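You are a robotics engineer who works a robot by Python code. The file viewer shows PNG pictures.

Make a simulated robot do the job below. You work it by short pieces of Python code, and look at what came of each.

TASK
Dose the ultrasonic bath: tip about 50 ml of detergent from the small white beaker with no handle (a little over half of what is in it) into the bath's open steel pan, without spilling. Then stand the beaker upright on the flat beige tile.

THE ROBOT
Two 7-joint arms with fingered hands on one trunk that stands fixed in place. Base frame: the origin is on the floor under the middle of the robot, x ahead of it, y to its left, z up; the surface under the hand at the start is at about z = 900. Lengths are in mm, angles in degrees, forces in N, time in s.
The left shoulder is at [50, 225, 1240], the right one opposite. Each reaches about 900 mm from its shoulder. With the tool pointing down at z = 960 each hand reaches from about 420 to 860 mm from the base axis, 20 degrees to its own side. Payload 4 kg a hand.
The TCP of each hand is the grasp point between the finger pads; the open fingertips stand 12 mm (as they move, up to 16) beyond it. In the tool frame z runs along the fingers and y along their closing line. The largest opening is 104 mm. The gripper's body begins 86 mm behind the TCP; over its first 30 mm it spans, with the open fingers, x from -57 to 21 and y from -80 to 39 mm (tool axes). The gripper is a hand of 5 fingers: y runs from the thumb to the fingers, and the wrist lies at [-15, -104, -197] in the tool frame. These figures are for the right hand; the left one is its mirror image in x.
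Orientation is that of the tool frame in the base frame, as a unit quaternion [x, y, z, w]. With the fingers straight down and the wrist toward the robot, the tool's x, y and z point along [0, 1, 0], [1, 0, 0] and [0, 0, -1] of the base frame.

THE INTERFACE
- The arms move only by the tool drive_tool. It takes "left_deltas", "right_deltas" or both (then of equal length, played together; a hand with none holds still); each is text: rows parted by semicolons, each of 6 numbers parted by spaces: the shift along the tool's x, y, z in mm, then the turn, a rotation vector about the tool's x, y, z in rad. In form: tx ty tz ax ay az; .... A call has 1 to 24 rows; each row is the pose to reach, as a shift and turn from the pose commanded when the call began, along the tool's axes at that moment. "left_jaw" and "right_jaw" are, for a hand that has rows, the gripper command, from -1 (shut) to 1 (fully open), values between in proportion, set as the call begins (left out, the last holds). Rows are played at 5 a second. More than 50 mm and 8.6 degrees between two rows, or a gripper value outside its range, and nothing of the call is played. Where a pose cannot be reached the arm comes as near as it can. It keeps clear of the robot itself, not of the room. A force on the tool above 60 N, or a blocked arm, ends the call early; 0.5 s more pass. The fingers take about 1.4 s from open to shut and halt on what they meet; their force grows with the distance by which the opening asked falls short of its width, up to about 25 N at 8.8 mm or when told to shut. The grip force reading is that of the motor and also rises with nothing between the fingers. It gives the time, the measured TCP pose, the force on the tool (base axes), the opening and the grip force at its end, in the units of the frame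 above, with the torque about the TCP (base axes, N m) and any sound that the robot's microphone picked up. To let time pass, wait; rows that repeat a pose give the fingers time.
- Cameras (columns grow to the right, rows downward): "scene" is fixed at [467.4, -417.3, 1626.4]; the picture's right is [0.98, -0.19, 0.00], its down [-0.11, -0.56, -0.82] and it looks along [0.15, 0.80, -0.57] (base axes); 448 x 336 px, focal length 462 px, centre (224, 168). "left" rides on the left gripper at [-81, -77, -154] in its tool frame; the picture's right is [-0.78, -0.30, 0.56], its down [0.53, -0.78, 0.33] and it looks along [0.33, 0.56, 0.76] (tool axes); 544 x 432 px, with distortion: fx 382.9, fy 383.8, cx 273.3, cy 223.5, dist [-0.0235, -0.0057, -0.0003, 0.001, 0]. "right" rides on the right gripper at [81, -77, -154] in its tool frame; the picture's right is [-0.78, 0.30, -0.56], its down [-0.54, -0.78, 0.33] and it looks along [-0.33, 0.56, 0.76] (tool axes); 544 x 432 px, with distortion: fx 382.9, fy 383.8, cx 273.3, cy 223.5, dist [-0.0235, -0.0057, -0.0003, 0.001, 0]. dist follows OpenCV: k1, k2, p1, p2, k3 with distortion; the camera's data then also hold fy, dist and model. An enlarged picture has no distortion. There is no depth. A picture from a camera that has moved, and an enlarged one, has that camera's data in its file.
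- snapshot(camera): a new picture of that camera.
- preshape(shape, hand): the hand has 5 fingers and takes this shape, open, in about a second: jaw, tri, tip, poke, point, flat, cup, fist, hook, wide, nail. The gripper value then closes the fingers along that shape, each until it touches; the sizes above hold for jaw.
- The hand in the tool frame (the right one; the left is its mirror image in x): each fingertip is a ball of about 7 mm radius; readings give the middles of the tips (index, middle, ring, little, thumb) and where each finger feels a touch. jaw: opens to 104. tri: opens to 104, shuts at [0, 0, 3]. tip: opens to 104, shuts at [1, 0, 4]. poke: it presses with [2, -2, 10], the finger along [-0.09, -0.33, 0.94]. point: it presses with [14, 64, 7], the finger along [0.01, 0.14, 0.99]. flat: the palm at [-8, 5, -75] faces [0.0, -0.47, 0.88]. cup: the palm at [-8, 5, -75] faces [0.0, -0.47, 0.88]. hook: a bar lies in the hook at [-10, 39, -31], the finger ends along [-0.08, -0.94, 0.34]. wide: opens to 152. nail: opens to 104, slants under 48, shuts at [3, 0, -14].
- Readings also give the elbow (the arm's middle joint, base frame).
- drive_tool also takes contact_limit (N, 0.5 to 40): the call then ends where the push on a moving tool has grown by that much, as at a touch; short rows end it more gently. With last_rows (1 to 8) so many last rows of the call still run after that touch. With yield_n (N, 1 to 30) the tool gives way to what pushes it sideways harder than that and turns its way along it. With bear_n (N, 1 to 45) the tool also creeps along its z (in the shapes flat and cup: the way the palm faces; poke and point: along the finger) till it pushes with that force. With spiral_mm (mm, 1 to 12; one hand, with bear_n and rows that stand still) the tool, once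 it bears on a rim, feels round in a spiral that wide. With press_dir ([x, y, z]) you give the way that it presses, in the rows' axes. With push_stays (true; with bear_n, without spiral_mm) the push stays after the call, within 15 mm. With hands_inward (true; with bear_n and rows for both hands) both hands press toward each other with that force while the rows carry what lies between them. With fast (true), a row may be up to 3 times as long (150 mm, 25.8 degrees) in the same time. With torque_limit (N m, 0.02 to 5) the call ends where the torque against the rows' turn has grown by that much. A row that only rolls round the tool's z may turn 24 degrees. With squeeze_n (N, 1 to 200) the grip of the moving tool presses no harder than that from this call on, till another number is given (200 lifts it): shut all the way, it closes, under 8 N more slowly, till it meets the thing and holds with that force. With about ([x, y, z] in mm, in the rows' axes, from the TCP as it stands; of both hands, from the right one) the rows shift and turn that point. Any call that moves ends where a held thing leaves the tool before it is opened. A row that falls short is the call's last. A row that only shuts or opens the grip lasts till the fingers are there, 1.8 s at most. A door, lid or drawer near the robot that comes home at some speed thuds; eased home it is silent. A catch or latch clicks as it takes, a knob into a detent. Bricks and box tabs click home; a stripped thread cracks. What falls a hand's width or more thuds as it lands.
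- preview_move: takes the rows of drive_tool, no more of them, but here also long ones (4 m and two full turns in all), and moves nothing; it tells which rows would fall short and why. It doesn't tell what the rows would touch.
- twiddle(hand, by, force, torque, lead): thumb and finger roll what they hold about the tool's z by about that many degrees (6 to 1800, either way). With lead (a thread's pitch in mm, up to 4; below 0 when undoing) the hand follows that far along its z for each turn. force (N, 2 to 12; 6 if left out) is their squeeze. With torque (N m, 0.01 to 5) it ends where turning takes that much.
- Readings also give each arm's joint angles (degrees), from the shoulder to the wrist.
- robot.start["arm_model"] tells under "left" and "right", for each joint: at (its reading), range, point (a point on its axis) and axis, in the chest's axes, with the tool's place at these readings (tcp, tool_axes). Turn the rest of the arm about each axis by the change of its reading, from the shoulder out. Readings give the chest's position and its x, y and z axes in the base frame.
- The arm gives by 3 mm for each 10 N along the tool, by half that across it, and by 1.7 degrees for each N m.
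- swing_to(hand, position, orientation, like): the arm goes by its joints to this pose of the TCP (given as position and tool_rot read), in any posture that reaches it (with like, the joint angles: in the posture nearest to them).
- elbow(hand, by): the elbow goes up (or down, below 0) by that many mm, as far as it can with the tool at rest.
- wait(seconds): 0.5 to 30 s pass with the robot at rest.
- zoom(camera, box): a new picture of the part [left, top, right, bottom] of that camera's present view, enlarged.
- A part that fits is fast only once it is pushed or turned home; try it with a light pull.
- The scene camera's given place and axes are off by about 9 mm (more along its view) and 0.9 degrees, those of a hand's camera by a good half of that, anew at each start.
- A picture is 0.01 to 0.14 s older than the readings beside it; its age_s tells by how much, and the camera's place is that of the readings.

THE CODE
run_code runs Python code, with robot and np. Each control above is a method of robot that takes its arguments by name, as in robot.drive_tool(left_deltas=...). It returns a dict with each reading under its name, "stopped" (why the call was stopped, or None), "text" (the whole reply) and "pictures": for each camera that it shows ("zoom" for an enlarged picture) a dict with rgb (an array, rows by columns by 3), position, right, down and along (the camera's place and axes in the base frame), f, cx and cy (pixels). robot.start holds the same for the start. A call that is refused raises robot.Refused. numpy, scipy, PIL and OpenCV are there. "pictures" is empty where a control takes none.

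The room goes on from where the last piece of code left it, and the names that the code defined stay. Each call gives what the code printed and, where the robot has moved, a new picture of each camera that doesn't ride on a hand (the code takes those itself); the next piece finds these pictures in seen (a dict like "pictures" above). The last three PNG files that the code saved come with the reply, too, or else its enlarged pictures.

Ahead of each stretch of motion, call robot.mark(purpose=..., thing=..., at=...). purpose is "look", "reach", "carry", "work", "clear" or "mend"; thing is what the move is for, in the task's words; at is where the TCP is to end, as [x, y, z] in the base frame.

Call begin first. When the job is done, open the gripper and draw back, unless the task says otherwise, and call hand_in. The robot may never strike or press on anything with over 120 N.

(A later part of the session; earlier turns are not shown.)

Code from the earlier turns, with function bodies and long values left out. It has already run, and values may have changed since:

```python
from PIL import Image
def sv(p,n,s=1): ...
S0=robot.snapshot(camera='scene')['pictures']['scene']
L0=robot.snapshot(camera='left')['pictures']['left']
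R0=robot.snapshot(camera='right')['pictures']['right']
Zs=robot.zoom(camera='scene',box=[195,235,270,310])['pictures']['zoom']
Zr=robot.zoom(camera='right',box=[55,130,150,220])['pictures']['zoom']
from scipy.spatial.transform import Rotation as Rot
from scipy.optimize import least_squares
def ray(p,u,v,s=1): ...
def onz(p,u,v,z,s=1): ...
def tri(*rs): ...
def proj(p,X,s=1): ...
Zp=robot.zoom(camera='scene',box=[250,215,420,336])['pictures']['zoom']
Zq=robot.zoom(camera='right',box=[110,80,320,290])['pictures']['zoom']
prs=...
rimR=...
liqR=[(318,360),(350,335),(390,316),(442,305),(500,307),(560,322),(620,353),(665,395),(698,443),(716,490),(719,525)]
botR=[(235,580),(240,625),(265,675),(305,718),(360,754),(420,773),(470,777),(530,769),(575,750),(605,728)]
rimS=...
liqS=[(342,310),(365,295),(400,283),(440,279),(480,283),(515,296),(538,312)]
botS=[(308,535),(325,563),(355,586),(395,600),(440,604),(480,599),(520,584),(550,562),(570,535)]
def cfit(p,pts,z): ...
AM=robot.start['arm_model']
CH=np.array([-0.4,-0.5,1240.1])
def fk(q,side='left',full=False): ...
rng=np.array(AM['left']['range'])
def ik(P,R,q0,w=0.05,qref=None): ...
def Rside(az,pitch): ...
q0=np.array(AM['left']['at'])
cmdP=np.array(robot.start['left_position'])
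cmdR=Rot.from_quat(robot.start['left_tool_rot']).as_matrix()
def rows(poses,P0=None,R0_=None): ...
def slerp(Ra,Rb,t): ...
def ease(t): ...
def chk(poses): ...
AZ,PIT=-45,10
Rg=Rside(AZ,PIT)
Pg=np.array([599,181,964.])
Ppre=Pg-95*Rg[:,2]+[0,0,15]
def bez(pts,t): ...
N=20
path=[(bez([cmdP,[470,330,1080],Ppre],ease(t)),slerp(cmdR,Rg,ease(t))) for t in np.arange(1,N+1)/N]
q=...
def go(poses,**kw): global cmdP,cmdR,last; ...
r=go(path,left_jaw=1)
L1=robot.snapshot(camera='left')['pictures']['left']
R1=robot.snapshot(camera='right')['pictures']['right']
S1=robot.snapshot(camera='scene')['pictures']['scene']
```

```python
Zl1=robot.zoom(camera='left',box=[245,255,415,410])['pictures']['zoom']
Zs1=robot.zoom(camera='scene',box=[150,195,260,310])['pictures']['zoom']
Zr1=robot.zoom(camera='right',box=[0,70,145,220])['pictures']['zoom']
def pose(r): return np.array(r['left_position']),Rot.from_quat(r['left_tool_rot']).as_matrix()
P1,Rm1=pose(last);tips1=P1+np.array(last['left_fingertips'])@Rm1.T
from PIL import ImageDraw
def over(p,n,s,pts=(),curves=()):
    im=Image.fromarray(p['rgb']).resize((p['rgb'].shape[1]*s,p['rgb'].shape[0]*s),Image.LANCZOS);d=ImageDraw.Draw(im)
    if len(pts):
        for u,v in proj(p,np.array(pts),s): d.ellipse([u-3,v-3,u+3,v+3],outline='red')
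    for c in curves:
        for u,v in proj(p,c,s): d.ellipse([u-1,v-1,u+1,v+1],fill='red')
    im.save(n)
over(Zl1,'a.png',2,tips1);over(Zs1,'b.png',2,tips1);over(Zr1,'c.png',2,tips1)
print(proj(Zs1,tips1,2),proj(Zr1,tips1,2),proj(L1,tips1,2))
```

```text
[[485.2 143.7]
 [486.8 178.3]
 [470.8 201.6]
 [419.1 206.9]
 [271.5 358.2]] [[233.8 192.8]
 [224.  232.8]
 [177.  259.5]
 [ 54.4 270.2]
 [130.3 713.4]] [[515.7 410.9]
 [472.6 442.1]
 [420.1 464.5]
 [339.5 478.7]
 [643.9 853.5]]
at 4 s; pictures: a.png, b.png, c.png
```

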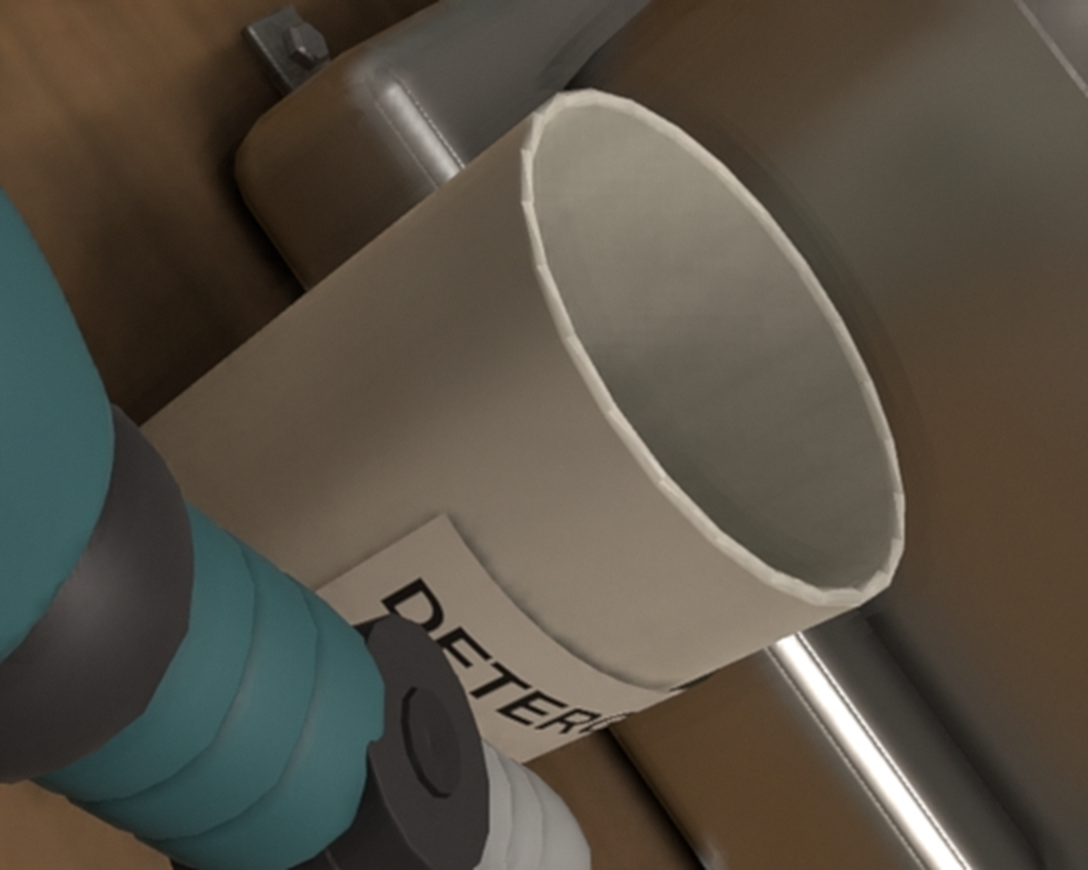

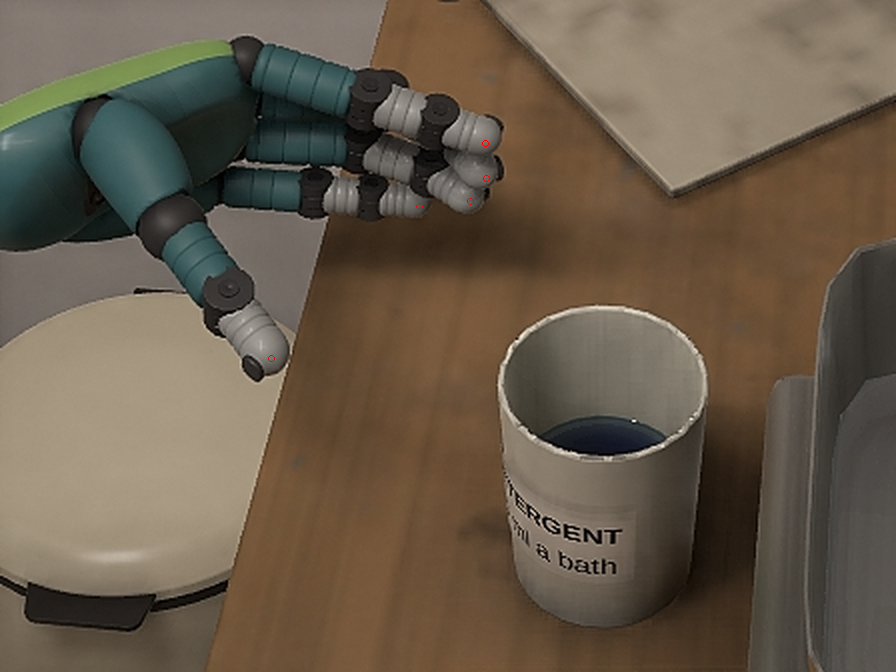

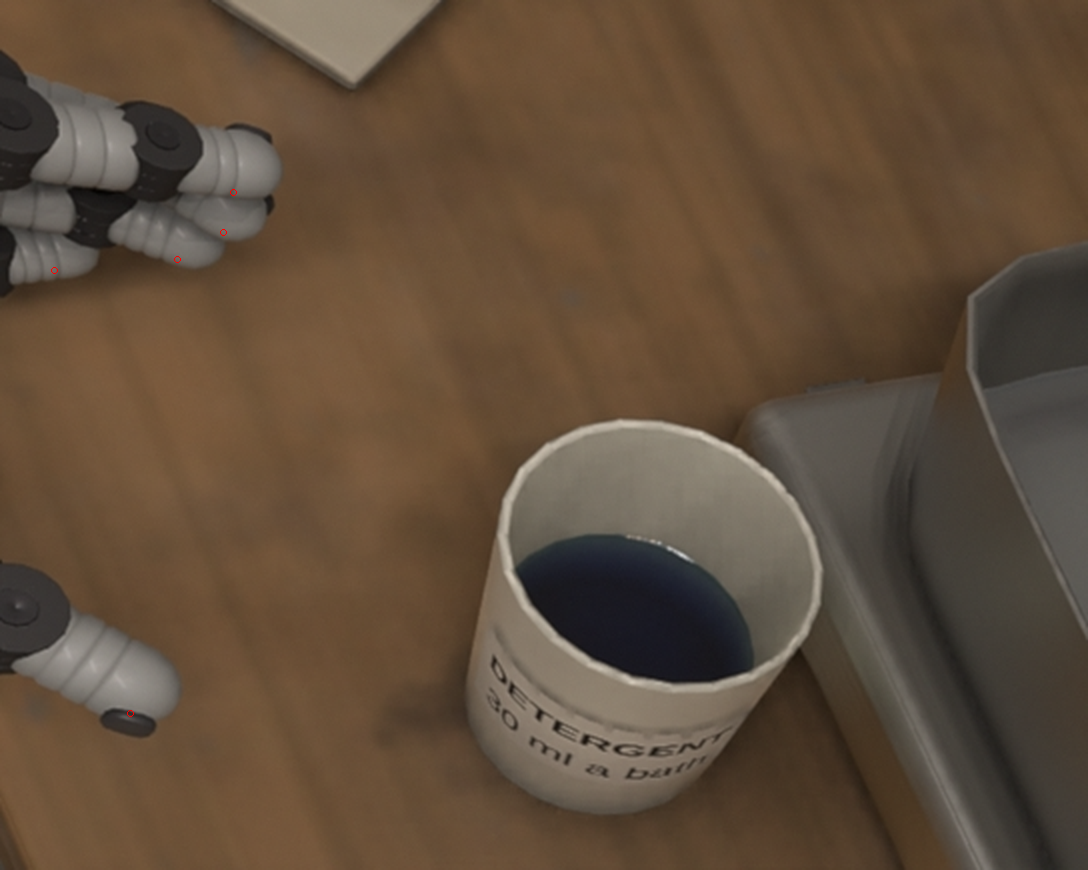

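```python
def corr(p,c):
    Rc=np.c_[p['right'],p['down'],p['along']]
    U,_,Vt=np.linalg.svd(Rc);Rc=U@Vt
    Rn=Rc@Rot.from_rotvec(np.radians(c[3:])).as_matrix()
    q=dict(p);q['position']=p['position']+Rc@c[:3];q['right'],q['down'],q['along']=Rn.T
    return q
ties=[[('S',Zs1,674,192,2),('R',Zr1,352,84,2),('L',L0,961,377,2)],
[('S',S0,911,603,3),('R',R0,224,46,2),('L',L0,830,227,2),('L',L1,405,214,2)],
[('S',S0,797,512,3),('L',L0,676,341,2),('L',L1,171,29,2)],
[('S',Zp,636,116,2),('R',R0,446,149,2),('L',L1,687,340,2)],
[('S',Zp,699,152,2),('R',Zq,742,60,2),('L',L1,853,380,2)],
[('S',S0,1299,424,3),('R',R0,737,0,2)]]+[[('S',Zp,*a,2),('R',Zq,*b,2)] for a,b in prs[:9]]
ctl=[('S',Zs1,[(483,134),(481,167),(468,195),(415,203),(268,355)]),('R',Zr1,[(248,166),(236,210),(193,238),(71,251),(144,688)]),('L',L1,[(514,391),(471,421),(421,443),(341,461)])]
rimL=[(560,93),(593,89),(635,102),(682,131),(728,170),(772,217),(813,268),(847,323),(876,382),(896,440),(905,495),(904,545),(891,583),(862,604),(820,606),(771,586),(714,547),(656,486),(604,414),(563,337),(535,266),(521,200),(521,148),(534,110)]
X0=np.array([tri(*[ray(p,u,v,s) for _,p,u,v,s in t])[0] for t in ties])
def circres(p,pts,c,z,r):
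    P=np.array([onz(p,u,v,z,2) for u,v in pts])[:,:2];return np.linalg.norm(P-c,axis=1)-r
def F(x):
    C=dict(S=x[:6],R=x[6:12],L=x[12:18]);b=x[18:22];X=x[22:].reshape(-1,3);out=[]
    out+=list(C['S']/[6,6,9,.55,.55,.55])+list(C['R']/[3,3,5,.35,.35,.35])+list(C['L']/[3,3,5,.35,.35,.35])
    for t,Xi in zip(ties,X):
        for k,p,u,v,s in t:
            q=corr(p,C[k]);sig=1.5 if p['f']<500 else 2.5
            out+=list((proj(q,Xi,s)[0]-[u,v])/sig)
    for k,p,uv in ctl:
        out+=list(((proj(corr(p,C[k]),tips1[:len(uv)],2)-np.array(uv))/3).ravel())
    for k,p,pts in (('S',Zs,rimS),('R',Zr,rimR),('L',Zl1,rimL)):
        out+=list(circres(corr(p,C[k]),pts,b[:2],b[2],b[3])/0.6)
    out+=list((X[:3,2]-X[:3,2].mean())/.7)+list((X[6:,2]-X[6:,2].mean())/.7)
    return np.array(out)
sol=least_squares(F,np.r_[np.zeros(18),599,181,988,34,X0.ravel()])
x=sol.x;CAL=dict(S=x[:6],R=x[6:12],L=x[12:18])
np.set_printoptions(precision=2)
print(CAL,'rms',np.sqrt(np.mean(sol.fun**2)));print('beaker',x[18:22]);print(x[22:].reshape(-1,3))
cov=np.linalg.inv(sol.jac.T@sol.jac);print(np.sqrt(np.diag(cov))[18:22])
bk=x[18:22].copy();TX=x[22:].reshape(-1,3).copy()
for nm,pr,ps in(('liq',liqR,liqS),('bot',botR,botS)):
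  for k,p,pts in(('R',Zr,pr),('S',Zs,ps)):
    s=least_squares(lambda q:circres(corr(p,CAL[k]),pts,bk[:2],q[0],q[1]),[930,30]);print(nm,k,s.x,np.std(s.fun))
```

```text
{'S': array([ 2.14, -3.12, -3.29, -0.29,  0.01,  0.49]), 'R': array([ 1.33,  4.85,  0.87,  0.06, -0.39, -0.14]), 'L': array([ 2.57,  6.47, -1.  ,  0.19, -0.64, -0.07])} rms 0.5985225257317693
beaker [597.05 179.23 985.71  34.23]
[[ 660.88  348.31  903.61]
 [ 827.87  412.13  904.4 ]
 [ 771.22  559.35  904.21]
 [ 906.41  225.69  960.39]
 [ 876.45  140.57 1028.63]
 [ 910.23  126.56 1241.81]
 [ 625.14   37.02 1021.14]
 [ 627.93   17.39 1021.16]
 [ 642.98    3.54 1020.85]
 [ 854.22  110.64 1021.44]
 [ 851.46  131.98 1021.08]
 [ 836.57  145.76 1021.04]
 [ 702.51  189.22 1021.03]
 [ 682.72  187.07 1020.98]
 [ 668.27  171.55 1021.15]]
[0.5  0.42 0.57 0.14]
liq R [937.02  29.76] 0.17130999489496676
liq S [937.58  29.53] 0.159209248681955
bot R [897.85  29.26] 0.0777956065003667
bot S [902.1   31.68] 0.32455159036410086
at 4 s; pictures: none, as the robot has not moved
```

```python
zh=Rg[:,2]*[1,1,0];zh/=np.linalg.norm(zh)
Pg=np.array([bk[0],bk[1],960.])+3*zh
robot.mark(purpose='reach',thing='small white beaker',at=Pg.round(1).tolist())
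N=9
path=[(bez([cmdP,Pg-45*zh+[0,0,4],Pg],ease(t)),Rg) for t in np.arange(1,N+1)/N]
print(chk(path))
r=go(path)
if not r['stopped']:
    L2=robot.snapshot(camera='left')['pictures']['left']; sv(L2,'l.png',2)
    Z=robot.zoom(camera='right',box=[20,90,165,240])['pictures']['zoom'];sv(Z,'r.png',2)
    Z=robot.zoom(camera='scene',box=[170,210,280,320])['pictures']['zoom'];sv(Z,'s.png',2)
```

```text
(np.float64(17.0611451285013), np.float64(1.8662131205468602e-14))
clock: 6.6
left_position: [599.4, 175.9, 961.1]
left_tool_rot: [0.294, 0.708, -0.244, 0.594]
left_force: [0.4, -0.7, -0.5]
left_torque: [0.01, 0.0, 0.04]
left_finger_gap: 103.9
left_gripper_force: 0.2
left_shape: jaw
left_fingertips: [[-6.5, 57.5, 2.7], [11.4, 59.3, 4.9], [28.2, 60.0, -0.1], [43.2, 57.2, -19.1], [0.0, -59.1, 2.4]]
left_joint angles: [-0.2, 8.4, -3.6, 109.5, 11.3, -26.6, 81.4]
left_elbow: [67.0, 274.9, 892.5]
left joints allow a turn about the tool's z of: [310.0, -140.0]
at 7 s; pictures: scene, l.png, r.png, s.png
```

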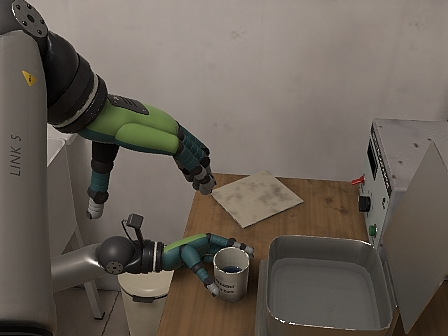

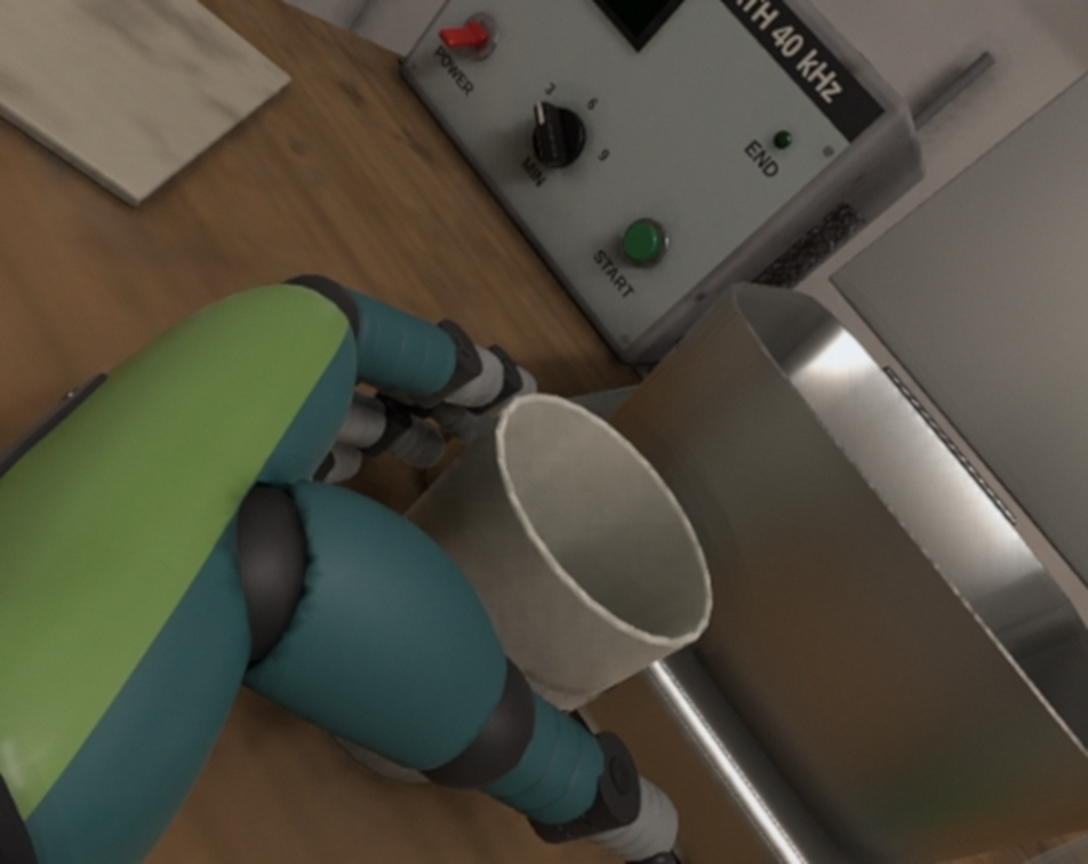

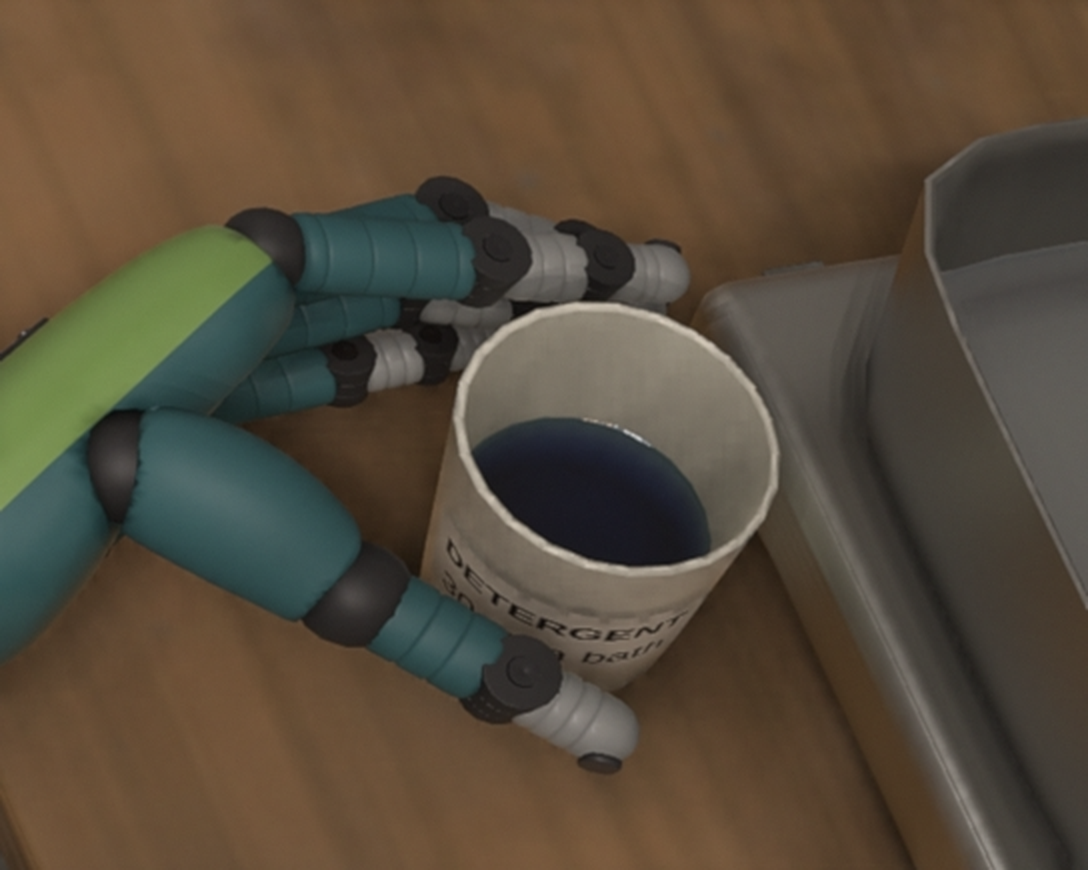

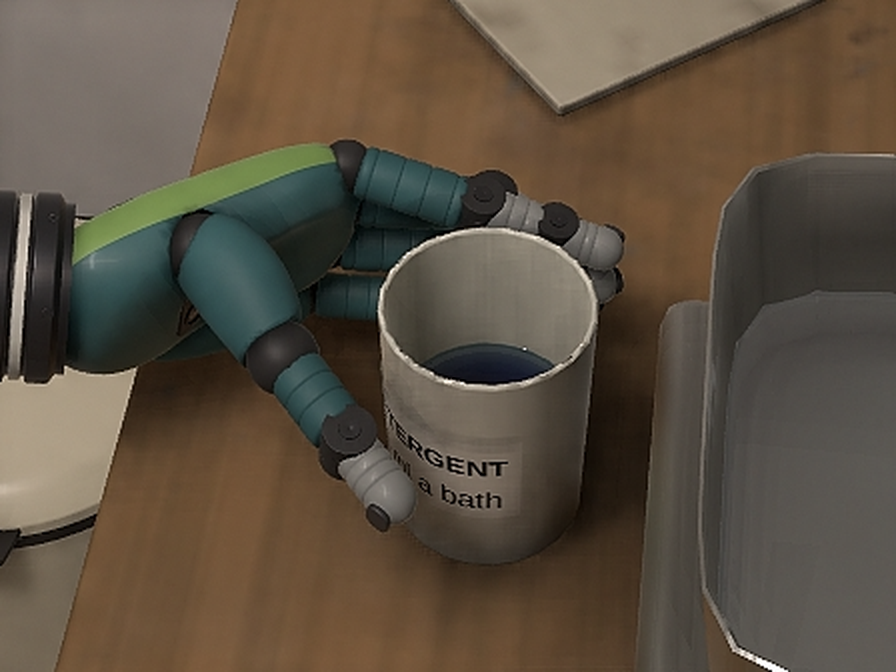

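```python
r=go([(cmdP,cmdR)],left_jaw=-1,squeeze_n=12)
L3=robot.snapshot(camera='left')['pictures']['left']; sv(L3,'l.png',2)
Zr3=robot.zoom(camera='right',box=[20,90,165,240])['pictures']['zoom']
Zs3=robot.zoom(camera='scene',box=[170,210,280,320])['pictures']['zoom']
th=np.linspace(0,2*np.pi,48,endpoint=False)
def circ(c,n,r):
    n=np.array(n,float)/np.linalg.norm(n);a=np.cross(n,[1,0.1,0]);a/=np.linalg.norm(a);b=np.cross(n,a)
    return np.array(c)+r*(np.outer(np.cos(th),a)+np.outer(np.sin(th),b))
cs=[circ(bk[:3],[0,0,1],bk[3])]
over(corr(L3,CAL['L']),'l.png',2,curves=cs);over(corr(Zr3,CAL['R']),'r.png',2,curves=cs);over(corr(Zs3,CAL['S']),'s.png',2,curves=cs)
```

```text
clock: 8.7
left_position: [599.2, 176.0, 961.2]
left_tool_rot: [0.294, 0.708, -0.246, 0.593]
left_force: [0.0, -0.6, 0.4]
left_mean force: [-0.19, 0.09, 0.16]
left_torque: [0.04, 0.0, -0.02]
left_finger_gap: 57.6
left_gripper_force: 11.9
left_shape: jaw
left_fingertips: [[-5.7, 36.3, 3.5], [11.1, 36.8, 4.3], [27.5, 37.1, 0.0], [42.1, 34.2, -12.4], [0.8, -37.0, 3.1]]
left_touch: [[-5.9, 30.9, 2.8], [10.9, 31.4, 2.9], [27.4, 31.1, -1.2], -, [-0.3, -30.4, 2.0]]
left_joint angles: [-0.2, 8.4, -3.6, 109.5, 11.3, -26.6, 81.4]
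left_elbow: [67.0, 274.9, 892.5]
left joints allow a turn about the tool's z of: [310.0, -140.0]
at 9 s; pictures: scene, l.png, r.png, s.png
```

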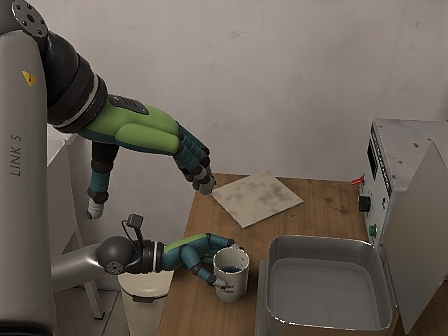

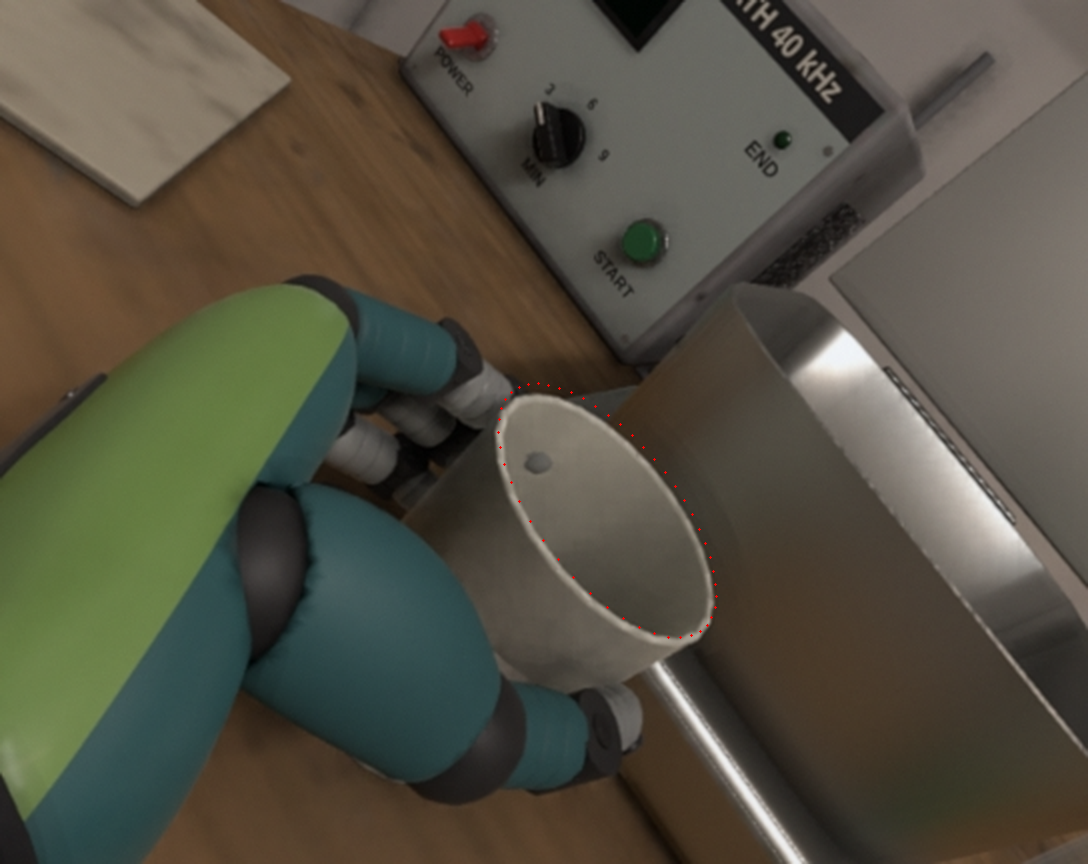

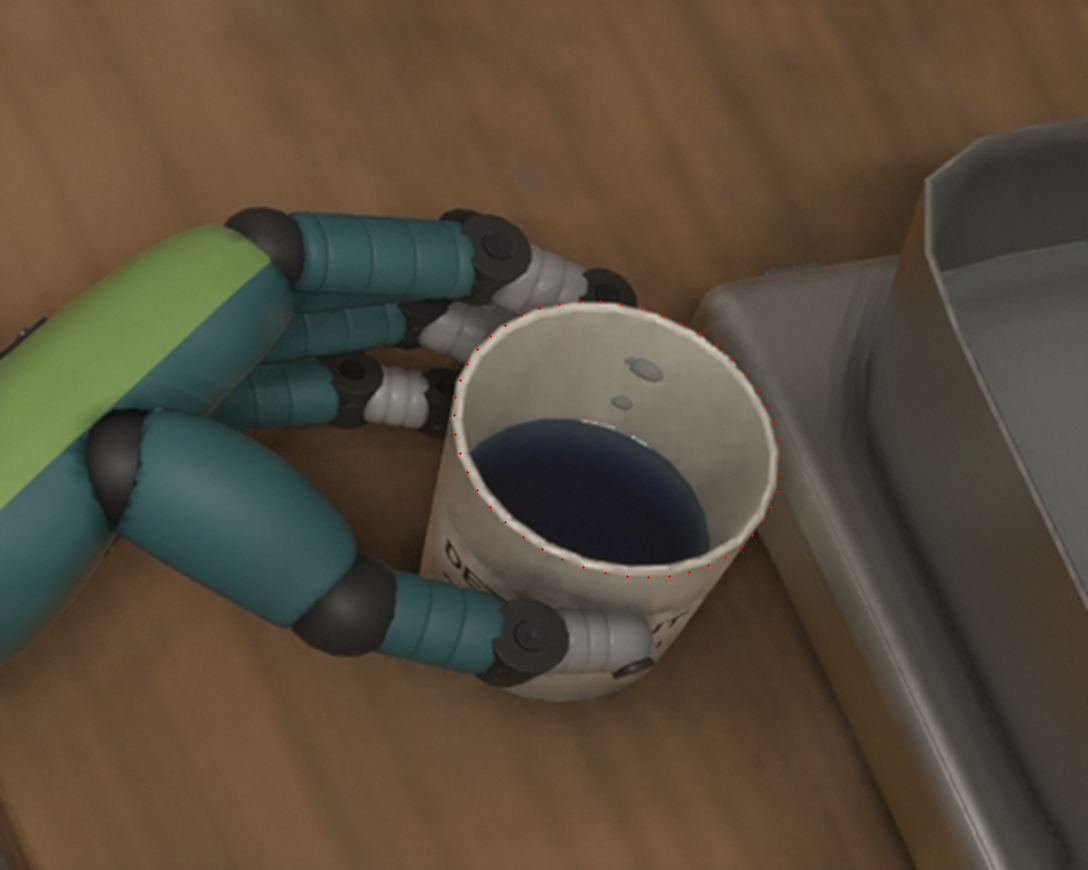

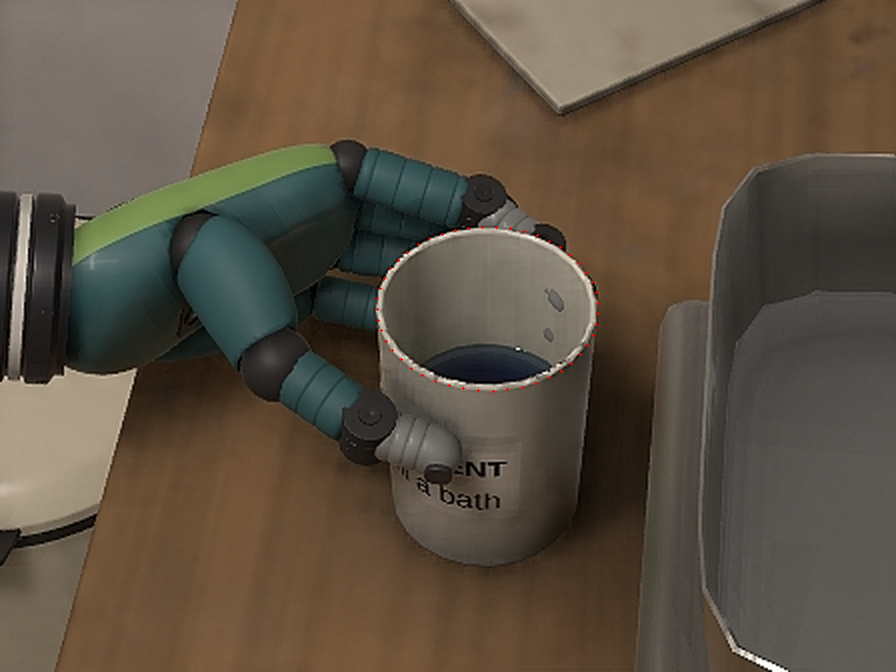

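```python
Pm,Rm=pose(last)
c_t=Rm.T@(bk[:3]-Pm); n_t=Rm.T@np.array([0,0,1.]); Rgm=Rm.copy()
print('rim centre in tool',c_t,n_t)
RT,TAP,DEP=32.1,0.055,82.5
def vol(theta,head=0,dep=DEP):
    # liquid below the plane `head` mm over the inner lip
    t=np.radians(theta);d=(np.arange(400)+.5)*dep/400;r=RT-TAP*d
    s=RT-(head+d*np.cos(t))/np.sin(t)
    k=np.clip(s/r,-1,1);return float((r*r*(np.arccos(k)-k*np.sqrt(1-k*k))).sum()*dep/400/1000)
def volup(depth,dep=DEP):
    d=np.linspace(depth,dep,200);return float(np.pi*((RT-TAP*d)**2).mean()*(dep-depth)/1000)
V0=volup(48.4);print('V0',V0,volup(48.4,84),volup(48.4,80))
for t in (50,54,56,58,60,64,68,70,71,72,73,74,76): print(t,[round(V0-vol(t,h),1) for h in (0,1,2)],round(volup(48.4,84)-vol(t,0,84),1))
PC=np.array([739.6,74.3,1021.]);U=np.array([np.cos(np.radians(-17.8)),np.sin(np.radians(-17.8)),0]);V=np.cross([0,0,1],U)
ax=np.array([np.cos(np.radians(-10)),np.sin(np.radians(-10)),0]);pd=np.cross(ax,[0,0,1])
lip_t=c_t+Rg.T@pd*34.2
def Rt(t): return Rot.from_rotvec(ax*np.radians(t)).as_matrix()@Rg
def pourpose(t):
    lip=PC-10*U+np.interp(t,[0,45,57,75],[12,8,4,4])*V+[0,0,np.interp(t,[0,30,45,57,73,80],[112,90,72,58,41,38])]
    R=Rt(t);return lip-R@lip_t,R
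# clearance model
body=[(c_t-d*n_t+circ([0,0,0],n_t,34.2-.056*d),0) for d in np.linspace(0,87,7)]
hand=[(np.array([[0,-37,3],[0,-52,-22],[0,-58,-50],[42,34,-12],[27,37,0],[-6,36,3],[46,50,-45],[48,25,-80],[-6,60,-35]]),14),(np.array([[0,-55,-85],[35,-20,-95],[30,-50,-120]]),28),(np.array([[15,-72,-153],[15,-104,-197]]),48),(np.array([[-81,-77,-154]]),30)]
def clear(P,R):
    out=[]
    for grp in (body,hand):
        m=1e9
        for pts,r in grp:
            W=P+pts@R.T-PC;u=abs(W@U)-70;v=abs(W@V)-68
            d=np.hypot(np.maximum(u,0),np.maximum(v,0))+np.minimum(np.maximum(u,v),0)-30
            m=min(m,(np.hypot(d,np.maximum(W[:,2],0))-r).min())
        out.append(round(float(m)))
    return out
N=22
Pe,Re=pourpose(40)
path=[]
for t in np.arange(1,N+1)/N:
    s=ease(t);path.append((bez([cmdP,cmdP+[-3,2,110],[600,178,1150],Pe+[-35,18,14],Pe],s),Rt(40*ease(np.clip((t-.5)/.5,0,1)))))
print(chk(path));q=np.array(last['left_joint angles'])
for P,R in path+[pourpose(t) for t in (45,50,57,65,73,77)]:
    q,e=ik(P,R,q);print(P.round(0),clear(P,R),q.round(0),round(e,1))
print(robot.preview_move(left_deltas=rows(path+[pourpose(57),pourpose(75)]))['text'])
```

```text
rim centre in tool [-23.46   0.76  -8.05] [-0.98  0.   -0.18]
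V0 87.04821355207528 90.6175136305485 81.05173189179183
50 [-31.5, -35.9, -40.3] -31.5
54 [-15.9, -20.6, -25.4] -15.9
56 [-7.3, -12.1, -17.0] -7.2
58 [1.4, -3.4, -8.3] 1.7
60 [9.9, 5.2, 0.4] 10.5
64 [26.3, 21.8, 17.2] 27.4
68 [41.4, 37.3, 33.0] 43.1
70 [48.4, 44.5, 40.3] 50.4
71 [51.8, 47.9, 43.9] 53.8
72 [55.0, 51.3, 47.3] 57.2
73 [58.2, 54.5, 50.7] 60.5
74 [61.2, 57.7, 53.9] 63.7
76 [66.9, 63.6, 60.1] 69.6
(np.float64(18.73107033614119), np.float64(5.439519158527417))
[599. 177. 963.] [34, 33] [ -0.   8.  -3. 110.  11. -27.  82.] 0.0
[599. 177. 970.] [34, 33] [  0.   8.  -3. 111.  11. -28.  82.] 0.0
[599. 177. 982.] [35, 34] [  1.   8.  -3. 112.  11. -30.  82.] 0.0
[599. 178. 997.] [35, 34] [  2.   8.  -3. 114.  11. -33.  82.] 0.0
[ 599.  178. 1014.] [35, 33] [  3.   8.  -3. 116.  11. -36.  83.] 0.0
[ 600.  177. 1032.] [35, 35] [  5.   8.  -2. 118.  11. -39.  83.] 0.0
[ 603.  176. 1051.] [33, 38] [  7.   8.  -2. 119.  11. -43.  84.] 0.0
[ 608.  175. 1068.] [29, 38] [  9.   8.  -2. 120.  11. -46.  84.] 0.0
[ 614.  173. 1084.] [23, 40] [ 12.   8.  -3. 120.  10. -48.  84.] 0.0
[ 623.  170. 1097.] [19, 44] [ 14.   7.  -3. 119.  10. -50.  84.] 0.0
[ 635.  166. 1106.] [23, 44] [ 17.   7.  -3. 117.   9. -51.  85.] 0.0
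[ 648.  161. 1112.] [28, 43] [ 20.   6.  -4. 115.   8. -52.  84.] 0.0
[ 663.  156. 1115.] [30, 45] [ 22.   6.  -5. 112.   7. -51.  83.] 0.0
[ 678.  150. 1116.] [30, 47] [ 24.   6.  -7. 109.   5. -50.  82.] 0.0
[ 693.  145. 1114.] [30, 49] [ 27.   7.  -9. 106.   3. -49.  80.] 0.0
[ 706.  140. 1112.] [34, 51] [ 29.   7. -11. 103.   1. -47.  77.] 0.0
[ 718.  135. 1109.] [35, 53] [ 30.   8. -13. 100.  -1. -46.  75.] 0.0
[ 727.  131. 1106.] [33, 55] [ 32.   8. -15.  98.  -4. -45.  73.] 0.0
[ 734.  128. 1103.] [32, 57] [ 33.   9. -16.  97.  -6. -44.  72.] 0.0
[ 739.  126. 1102.] [30, 58] [ 34.   9. -17.  95.  -7. -43.  70.] 0.0
[ 741.  125. 1101.] [29, 60] [ 34.   9. -18.  95.  -8. -43.  69.] 0.0
[ 742.  124. 1100.] [29, 60] [ 34.  10. -19.  94.  -9. -43.  69.] 0.0
[ 742.  123. 1098.] [26, 57] [ 35.  10. -20.  94. -10. -42.  67.] 0.0
[ 741.  121. 1095.] [25, 53] [ 35.  11. -22.  94. -12. -42.  65.] 0.0
[ 741.  118. 1092.] [23, 48] [ 35.  12. -24.  94. -15. -42.  62.] 0.0
[ 740.  116. 1089.] [22, 42] [ 36.  13. -27.  94. -19. -42.  59.] 0.0
[ 740.  113. 1085.] [23, 37] [ 36.  14. -30.  94. -22. -42.  56.] 0.0
[ 739.  111. 1085.] [26, 37] [ 37.  15. -31.  94. -23. -42.  54.] 0.0
every row is in reach
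left fingertips at the last pose, as now bent (base frame): [[764.0, 109.0, 1113.0], [765.0, 126.0, 1111.0], [763.0, 142.0, 1110.0], [752.0, 158.0, 1113.0], [720.0, 107.0, 1054.0]]
at 9 s; pictures: scene
```

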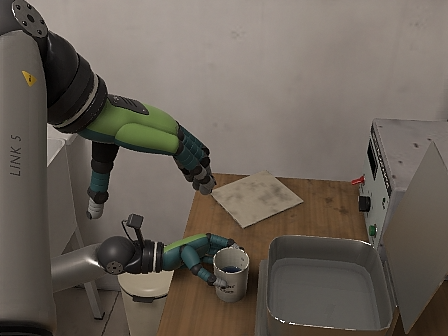

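```python
robot.mark(purpose='carry',thing='small white beaker',at=Pe.round(1).tolist())
r=go(path)
def boxat(p,X,h,hh=None):
    u,v=proj(p,X)[0];hh=hh or h;H,W=p['rgb'].shape[:2]
    return [int(max(0,u-h)),int(max(0,v-hh)),int(min(W,u+h)),int(min(H,v+hh))]
def look(r,level=None):
    global Lk,Zrk,Zsk
    P,R=pose(r);c=P+R@c_t;n=R@n_t
    print('tilt',np.degrees(np.arccos(n[2])).round(2),'rim centre',c)
    cs=[circ(c,n,34.2)]
    Lk=corr(robot.snapshot(camera='left')['pictures']['left'],CAL['L'])
    Zrk=corr(robot.zoom(camera='right',box=boxat(R0,c-25*n,75,60))['pictures']['zoom'],CAL['R'])
    Zsk=corr(robot.zoom(camera='scene',box=boxat(S0,c-25*n,50,38))['pictures']['zoom'],CAL['S'])
    c2=[]
    if level is not None:
        for lv in np.atleast_1d(level):
            a=circ(c,n,RT);b=circ(c-DEP*n,n,RT-TAP*DEP);t=(lv-a[:,2])/(b[:,2]-a[:,2]);ok=(t>0)&(t<1)
            c2.append((a+(b-a)*t[:,None])[ok])
    over(Lk,'l.png',2,curves=cs);over(Zrk,'r.png',2,curves=cs+c2);over(Zsk,'s.png',2,curves=cs+c2)
    return c,n
c,n=look(r)
```

```text
clock: 13.5
left_position: [743.5, 122.4, 1100.6]
left_tool_rot: [0.491, 0.711, 0.026, 0.503]
left_force: [-0.5, -0.5, -1.5]
left_torque: [-0.07, 0.0, 0.01]
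left_finger_gap: 56.3
left_gripper_force: 11.4
left_shape: jaw
left_fingertips: [[-5.7, 36.3, 3.5], [10.8, 35.6, 3.5], [27.8, 36.2, 0.4], [41.8, 31.9, -11.1], [1.2, -36.3, 3.2]]
left_touch: [[-6.4, 30.9, 3.0], [10.8, 30.6, 2.6], [27.8, 31.0, -0.1], -, [0.9, -32.2, 0.9]]
left_joint angles: [35.8, 13.1, -22.9, 94.5, -9.6, -43.2, 75.0]
left_elbow: [266.2, 296.3, 972.9]
left joints allow a turn about the tool's z of: [340.0, -210.0]
tilt 40.05 rim centre [ 738.34  109.48 1121.15]
at 14 s; pictures: scene, l.png, r.png, s.png
```

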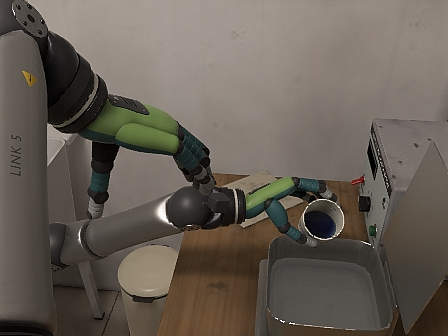

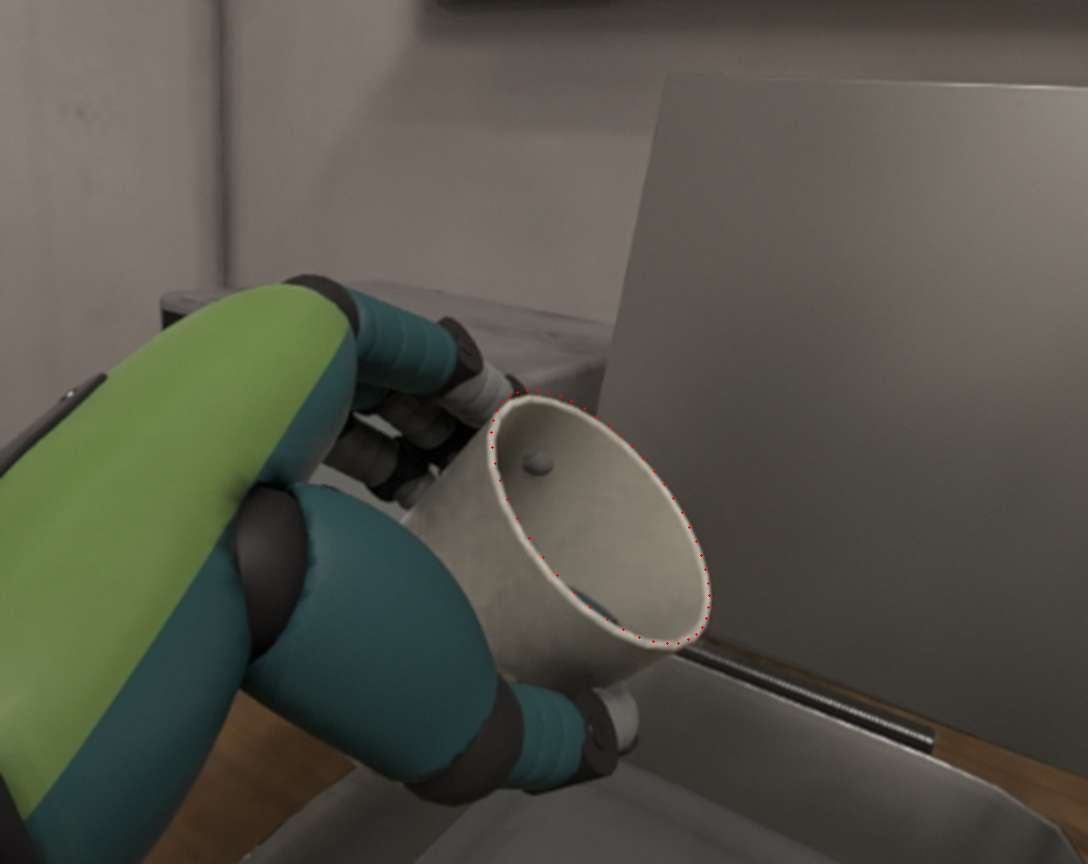

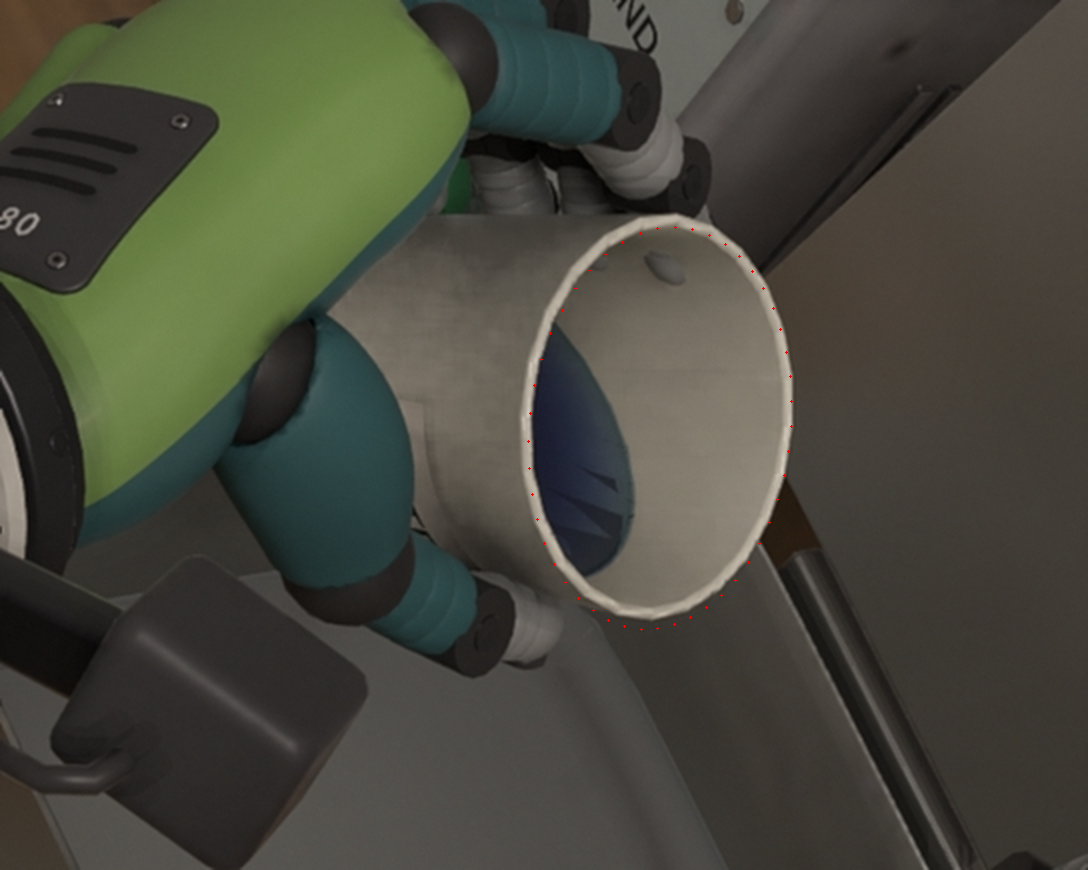

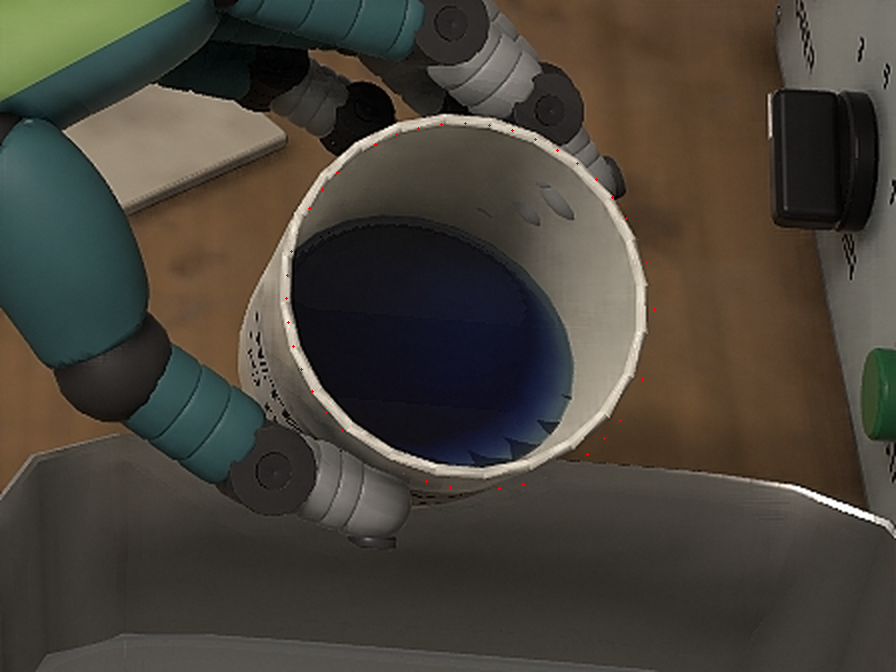

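```python
from scipy.ndimage import map_coordinates,gaussian_filter
def ridge(p,c,n,r=33.2,w=9):
    g=gaussian_filter(p['rgb'].astype(float).mean(2),0.7);uv=proj(p,circ(c,n,r));out=[]
    sc=p['f']/np.linalg.norm(c-p['position']);hw=max(1.6,1.3*sc)
    for i in range(len(uv)):
        t=uv[(i+1)%len(uv)]-uv[i-1];nn=np.array([t[1],-t[0]])/np.linalg.norm(t)
        s=np.arange(-w,w+.01,.2);f=lambda o:map_coordinates(g,[(uv[i,1]+(s+o)*nn[1]),(uv[i,0]+(s+o)*nn[0])],order=1)
        k=np.minimum(f(0)-f(hw),f(0)-f(-hw));j=k.argmax()
        if k[j]>6: out.append(uv[i]+s[j]*nn)
    return np.array(out)
def cres(p,uv,c,n,r):
    th2=np.linspace(0,2*np.pi,361);a=np.cross(n,[1,.1,0]);a/=np.linalg.norm(a);b=np.cross(n,a)
    C=proj(p,c+r*(np.outer(np.cos(th2),a)+np.outer(np.sin(th2),b)))
    d=np.linalg.norm(uv[:,None]-C[None,:-1],axis=2).argmin(1);t=C[d+1]-C[d];t/=np.linalg.norm(t,axis=1)[:,None]
    e=uv-C[d];return (e[:,0]*t[:,1]-e[:,1]*t[:,0])*np.linalg.norm(c-p['position'])/p['f']
def fitrim(ps,c,n,free=True):
    for w in (9,4):
        E=[ridge(p,c,n,w=w) for p in ps]
        def un(x):
            m=n+x[3]*np.cross(n,ax)+x[4]*ax;return c+x[:3],m/np.linalg.norm(m)
        def f(x):
            cc,m=un(x);o=[]
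            for i,(p,e) in enumerate(zip(ps,E)):
                sh=x[6+2*i]*p['right']+x[7+2*i]*p['down']
                o+=list(cres(p,e,cc+sh,m,33.0+x[5])/.2)
            return np.r_[o,x[6:]/1.,x[5]/.3]
        s=least_squares(f,np.zeros(6+2*len(ps)),loss='soft_l1',x_scale=[1,1,1,.02,.02]+[1]*(1+2*len(ps)),diff_step=None);c,n=un(s.x)
    return c,n,s.x[5:],[len(e) for e in E],np.std(s.fun)*.2
def desc(n): return 'tilt %.2f az %.1f'%(np.degrees(np.arccos(n[2])),np.degrees(np.arctan2(n[1],n[0])))
np.set_printoptions(precision=3)
a=fitrim([corr(L3,CAL['L']),corr(Zr3,CAL['R']),corr(Zs3,CAL['S'])],bk[:3],np.array([0,0,1.]));print(a,desc(a[1]))
for ps in ([Lk,Zrk,Zsk],[Zrk,Zsk],[Lk]):
    b=fitrim(ps,c,n);print(b,desc(b[1]))
a=fitrim([corr(L3,CAL['L'])],bk[:3],np.array([0,0,1.]));print(a,desc(a[1]))
P,R=pose(last);print('tool frame before',Rgm.T@a[1],Rgm.T@(a[0]-Pm),'now',R.T@b[1],R.T@(b[0]-P))
```

```text
(array([597.797, 180.104, 983.962]), array([0.004, 0.004, 1.   ]), array([-0.059,  0.877,  2.235, -0.412,  0.233, -1.29 , -0.433]), [39, 48, 48], np.float64(0.178734741083737)) tilt 0.31 az 42.8
(array([ 738.04 ,  111.986, 1121.781]), array([-0.135, -0.612,  0.779]), array([ 0.045,  1.564,  1.78 ,  0.628,  0.055, -0.557,  0.043]), [42, 48, 48], np.float64(0.1322352615220052)) tilt 38.84 az -102.4
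(array([ 737.342,  111.273, 1122.683]), array([-0.138, -0.61 ,  0.781]), array([-0.034,  0.117, -0.26 , -0.246,  0.152]), [48, 48], np.float64(0.10513270973125113)) tilt 38.67 az -102.7
(array([ 737.624,  109.97 , 1120.176]), array([-0.133, -0.615,  0.777]), array([-0.024, -0.   ,  0.   ]), [48], np.float64(0.09118136942231443)) tilt 39.02 az -102.2
(array([597.09 , 177.841, 983.22 ]), array([0.007, 0.002, 1.   ]), array([-0.037,  0.   , -0.   ]), [48], np.float64(0.12221057197274197)) tilt 0.41 az 12.3
tool frame before [-0.985  0.006 -0.172] [-21.188  -0.186  -6.616] now [-0.98   0.005 -0.2  ] [-22.429   0.021  -8.32 ]
at 14 s; pictures: none, as the robot has not moved
```

```python
cb,nb,*_=fitrim([Zrk,Zsk],c,n);nb=(nb+b[1])/np.linalg.norm(nb+b[1])
P,R=pose(last);c_t=R.T@(cb-P);n_t=R.T@nb
def hit(p,u,v,c,n,s=2):
    o,d=ray(p,u,v,s);o=o-c
    oa,da=o@n,d@n;op,dp=o-oa*n,d-da*n
    A=dp@dp-(TAP*da)**2;Bq=2*(op@dp-(RT+TAP*oa)*TAP*da);Cq=op@op-(RT+TAP*oa)**2
    t=(-Bq+np.sqrt(max(Bq*Bq-4*A*Cq,0)))/(2*A);X=o+t*d;return X+c,-(X@n)
def level(p,pts,c,n):
    H=[hit(p,u,v,c,n) for u,v in pts];z=np.array([h[0][2] for h in H]);t=np.degrees(np.arccos(n[2]))
    lipz=c[2]-RT*np.sin(np.radians(t));print('head',(z-lipz).round(1),'depth',np.array([h[1] for h in H]).round(0),'V',round(vol(t,np.median(z)-lipz),1))
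level(Zsk,[(300,240),(330,224),(370,215),(410,216),(450,226),(490,246),(525,272),(552,305),(568,340),(574,375),(570,405),(556,435)],cb,nb)
level(Zrk,[(555,322),(575,348),(600,388),(620,430),(633,475),(634,510),(626,545),(608,568),(592,577)],cb,nb)
# rim and base widths for the wall's thickness and the beaker's height
print('inner rim',cfit(corr(Zr,CAL['R']),[(497,128),(567,131),(630,147),(690,176),(742,215),(784,262),(810,315),(821,370),(817,422),(795,472),(759,513),(708,541),(646,556),(578,556),(510,542),(444,516),(387,475),(342,423),(312,366),(302,306),(310,250),(336,201),(377,163),(432,138)],985.7))
```

```text
head [-11.  -15.7 -17.3 -18.  -18.4 -19.  -18.4 -18.  -17.5 -16.2 -14.5  -9.8] depth [56. 66. 71. 71. 70. 67. 61. 55. 47. 39. 31. 19.] V 89.0
head [-17.  -17.1 -17.1 -16.9 -16.7 -16.8 -16.7 -16.8 -17. ] depth [55. 51. 45. 39. 33. 29. 25. 23. 23.] V 90.8
inner rim (array([596.9, 179.3,  32.3]), 0.28)
at 14 s; pictures: none, as the robot has not moved
```

```python
lip_t=c_t+Rg.T@pd*34.2
def truet(t): return np.degrees(np.arccos((Rt(t)@n_t)[2]))
print([(t,round(truet(t),2)) for t in (40,60,70,71,72)])
ts=[41.5,45,49,53,56,58.5,60.3,61.8,63.1,64.3,65.4,66.5,67.5,68.4,69.2,69.9,70.5,70.9,71,71,71,71,71,71]
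path=[pourpose(t) for t in ts];print(chk(path),clear(*path[-1]))
robot.mark(purpose='work',thing='tip detergent into the steel pan',at=path[-1][0].round(1).tolist())
r=go(path)
c,n=look(r)
```

```text
[(40, np.float64(38.71)), (60, np.float64(58.7)), (70, np.float64(68.7)), (71, np.float64(69.7)), (72, np.float64(70.7))]
(np.float64(3.1759797762970905), np.float64(3.9999999999999987)) [21, 37]
clock: 18.4
left_position: [740.6, 111.7, 1083.5]
left_tool_rot: [0.603, 0.656, 0.234, 0.388]
left_force: [0.1, 0.2, -1.2]
left_mean force: [0.04, 0.09, -0.69]
left_torque: [-0.05, -0.02, 0.03]
left_finger_gap: 56.2
left_gripper_force: 12.2
left_shape: jaw
left_fingertips: [[-5.7, 36.3, 3.5], [10.8, 35.6, 3.5], [27.8, 36.2, 0.4], [41.8, 31.9, -11.1], [0.1, -36.1, 3.4]]
left_touch: [[-6.0, 31.4, 2.2], [10.8, 30.9, 2.7], [28.5, 31.2, 0.4], -, [-0.2, -31.4, 1.2]]
left_joint angles: [38.3, 16.7, -33.3, 93.6, -21.7, -43.3, 62.6]
left_elbow: [273.9, 315.1, 983.1]
left joints allow a turn about the tool's z of: [340.0, -70.0]
tilt 69.68 rim centre [ 732.842   91.073 1096.295]
at 19 s; pictures: scene, l.png, r.png, s.png
```

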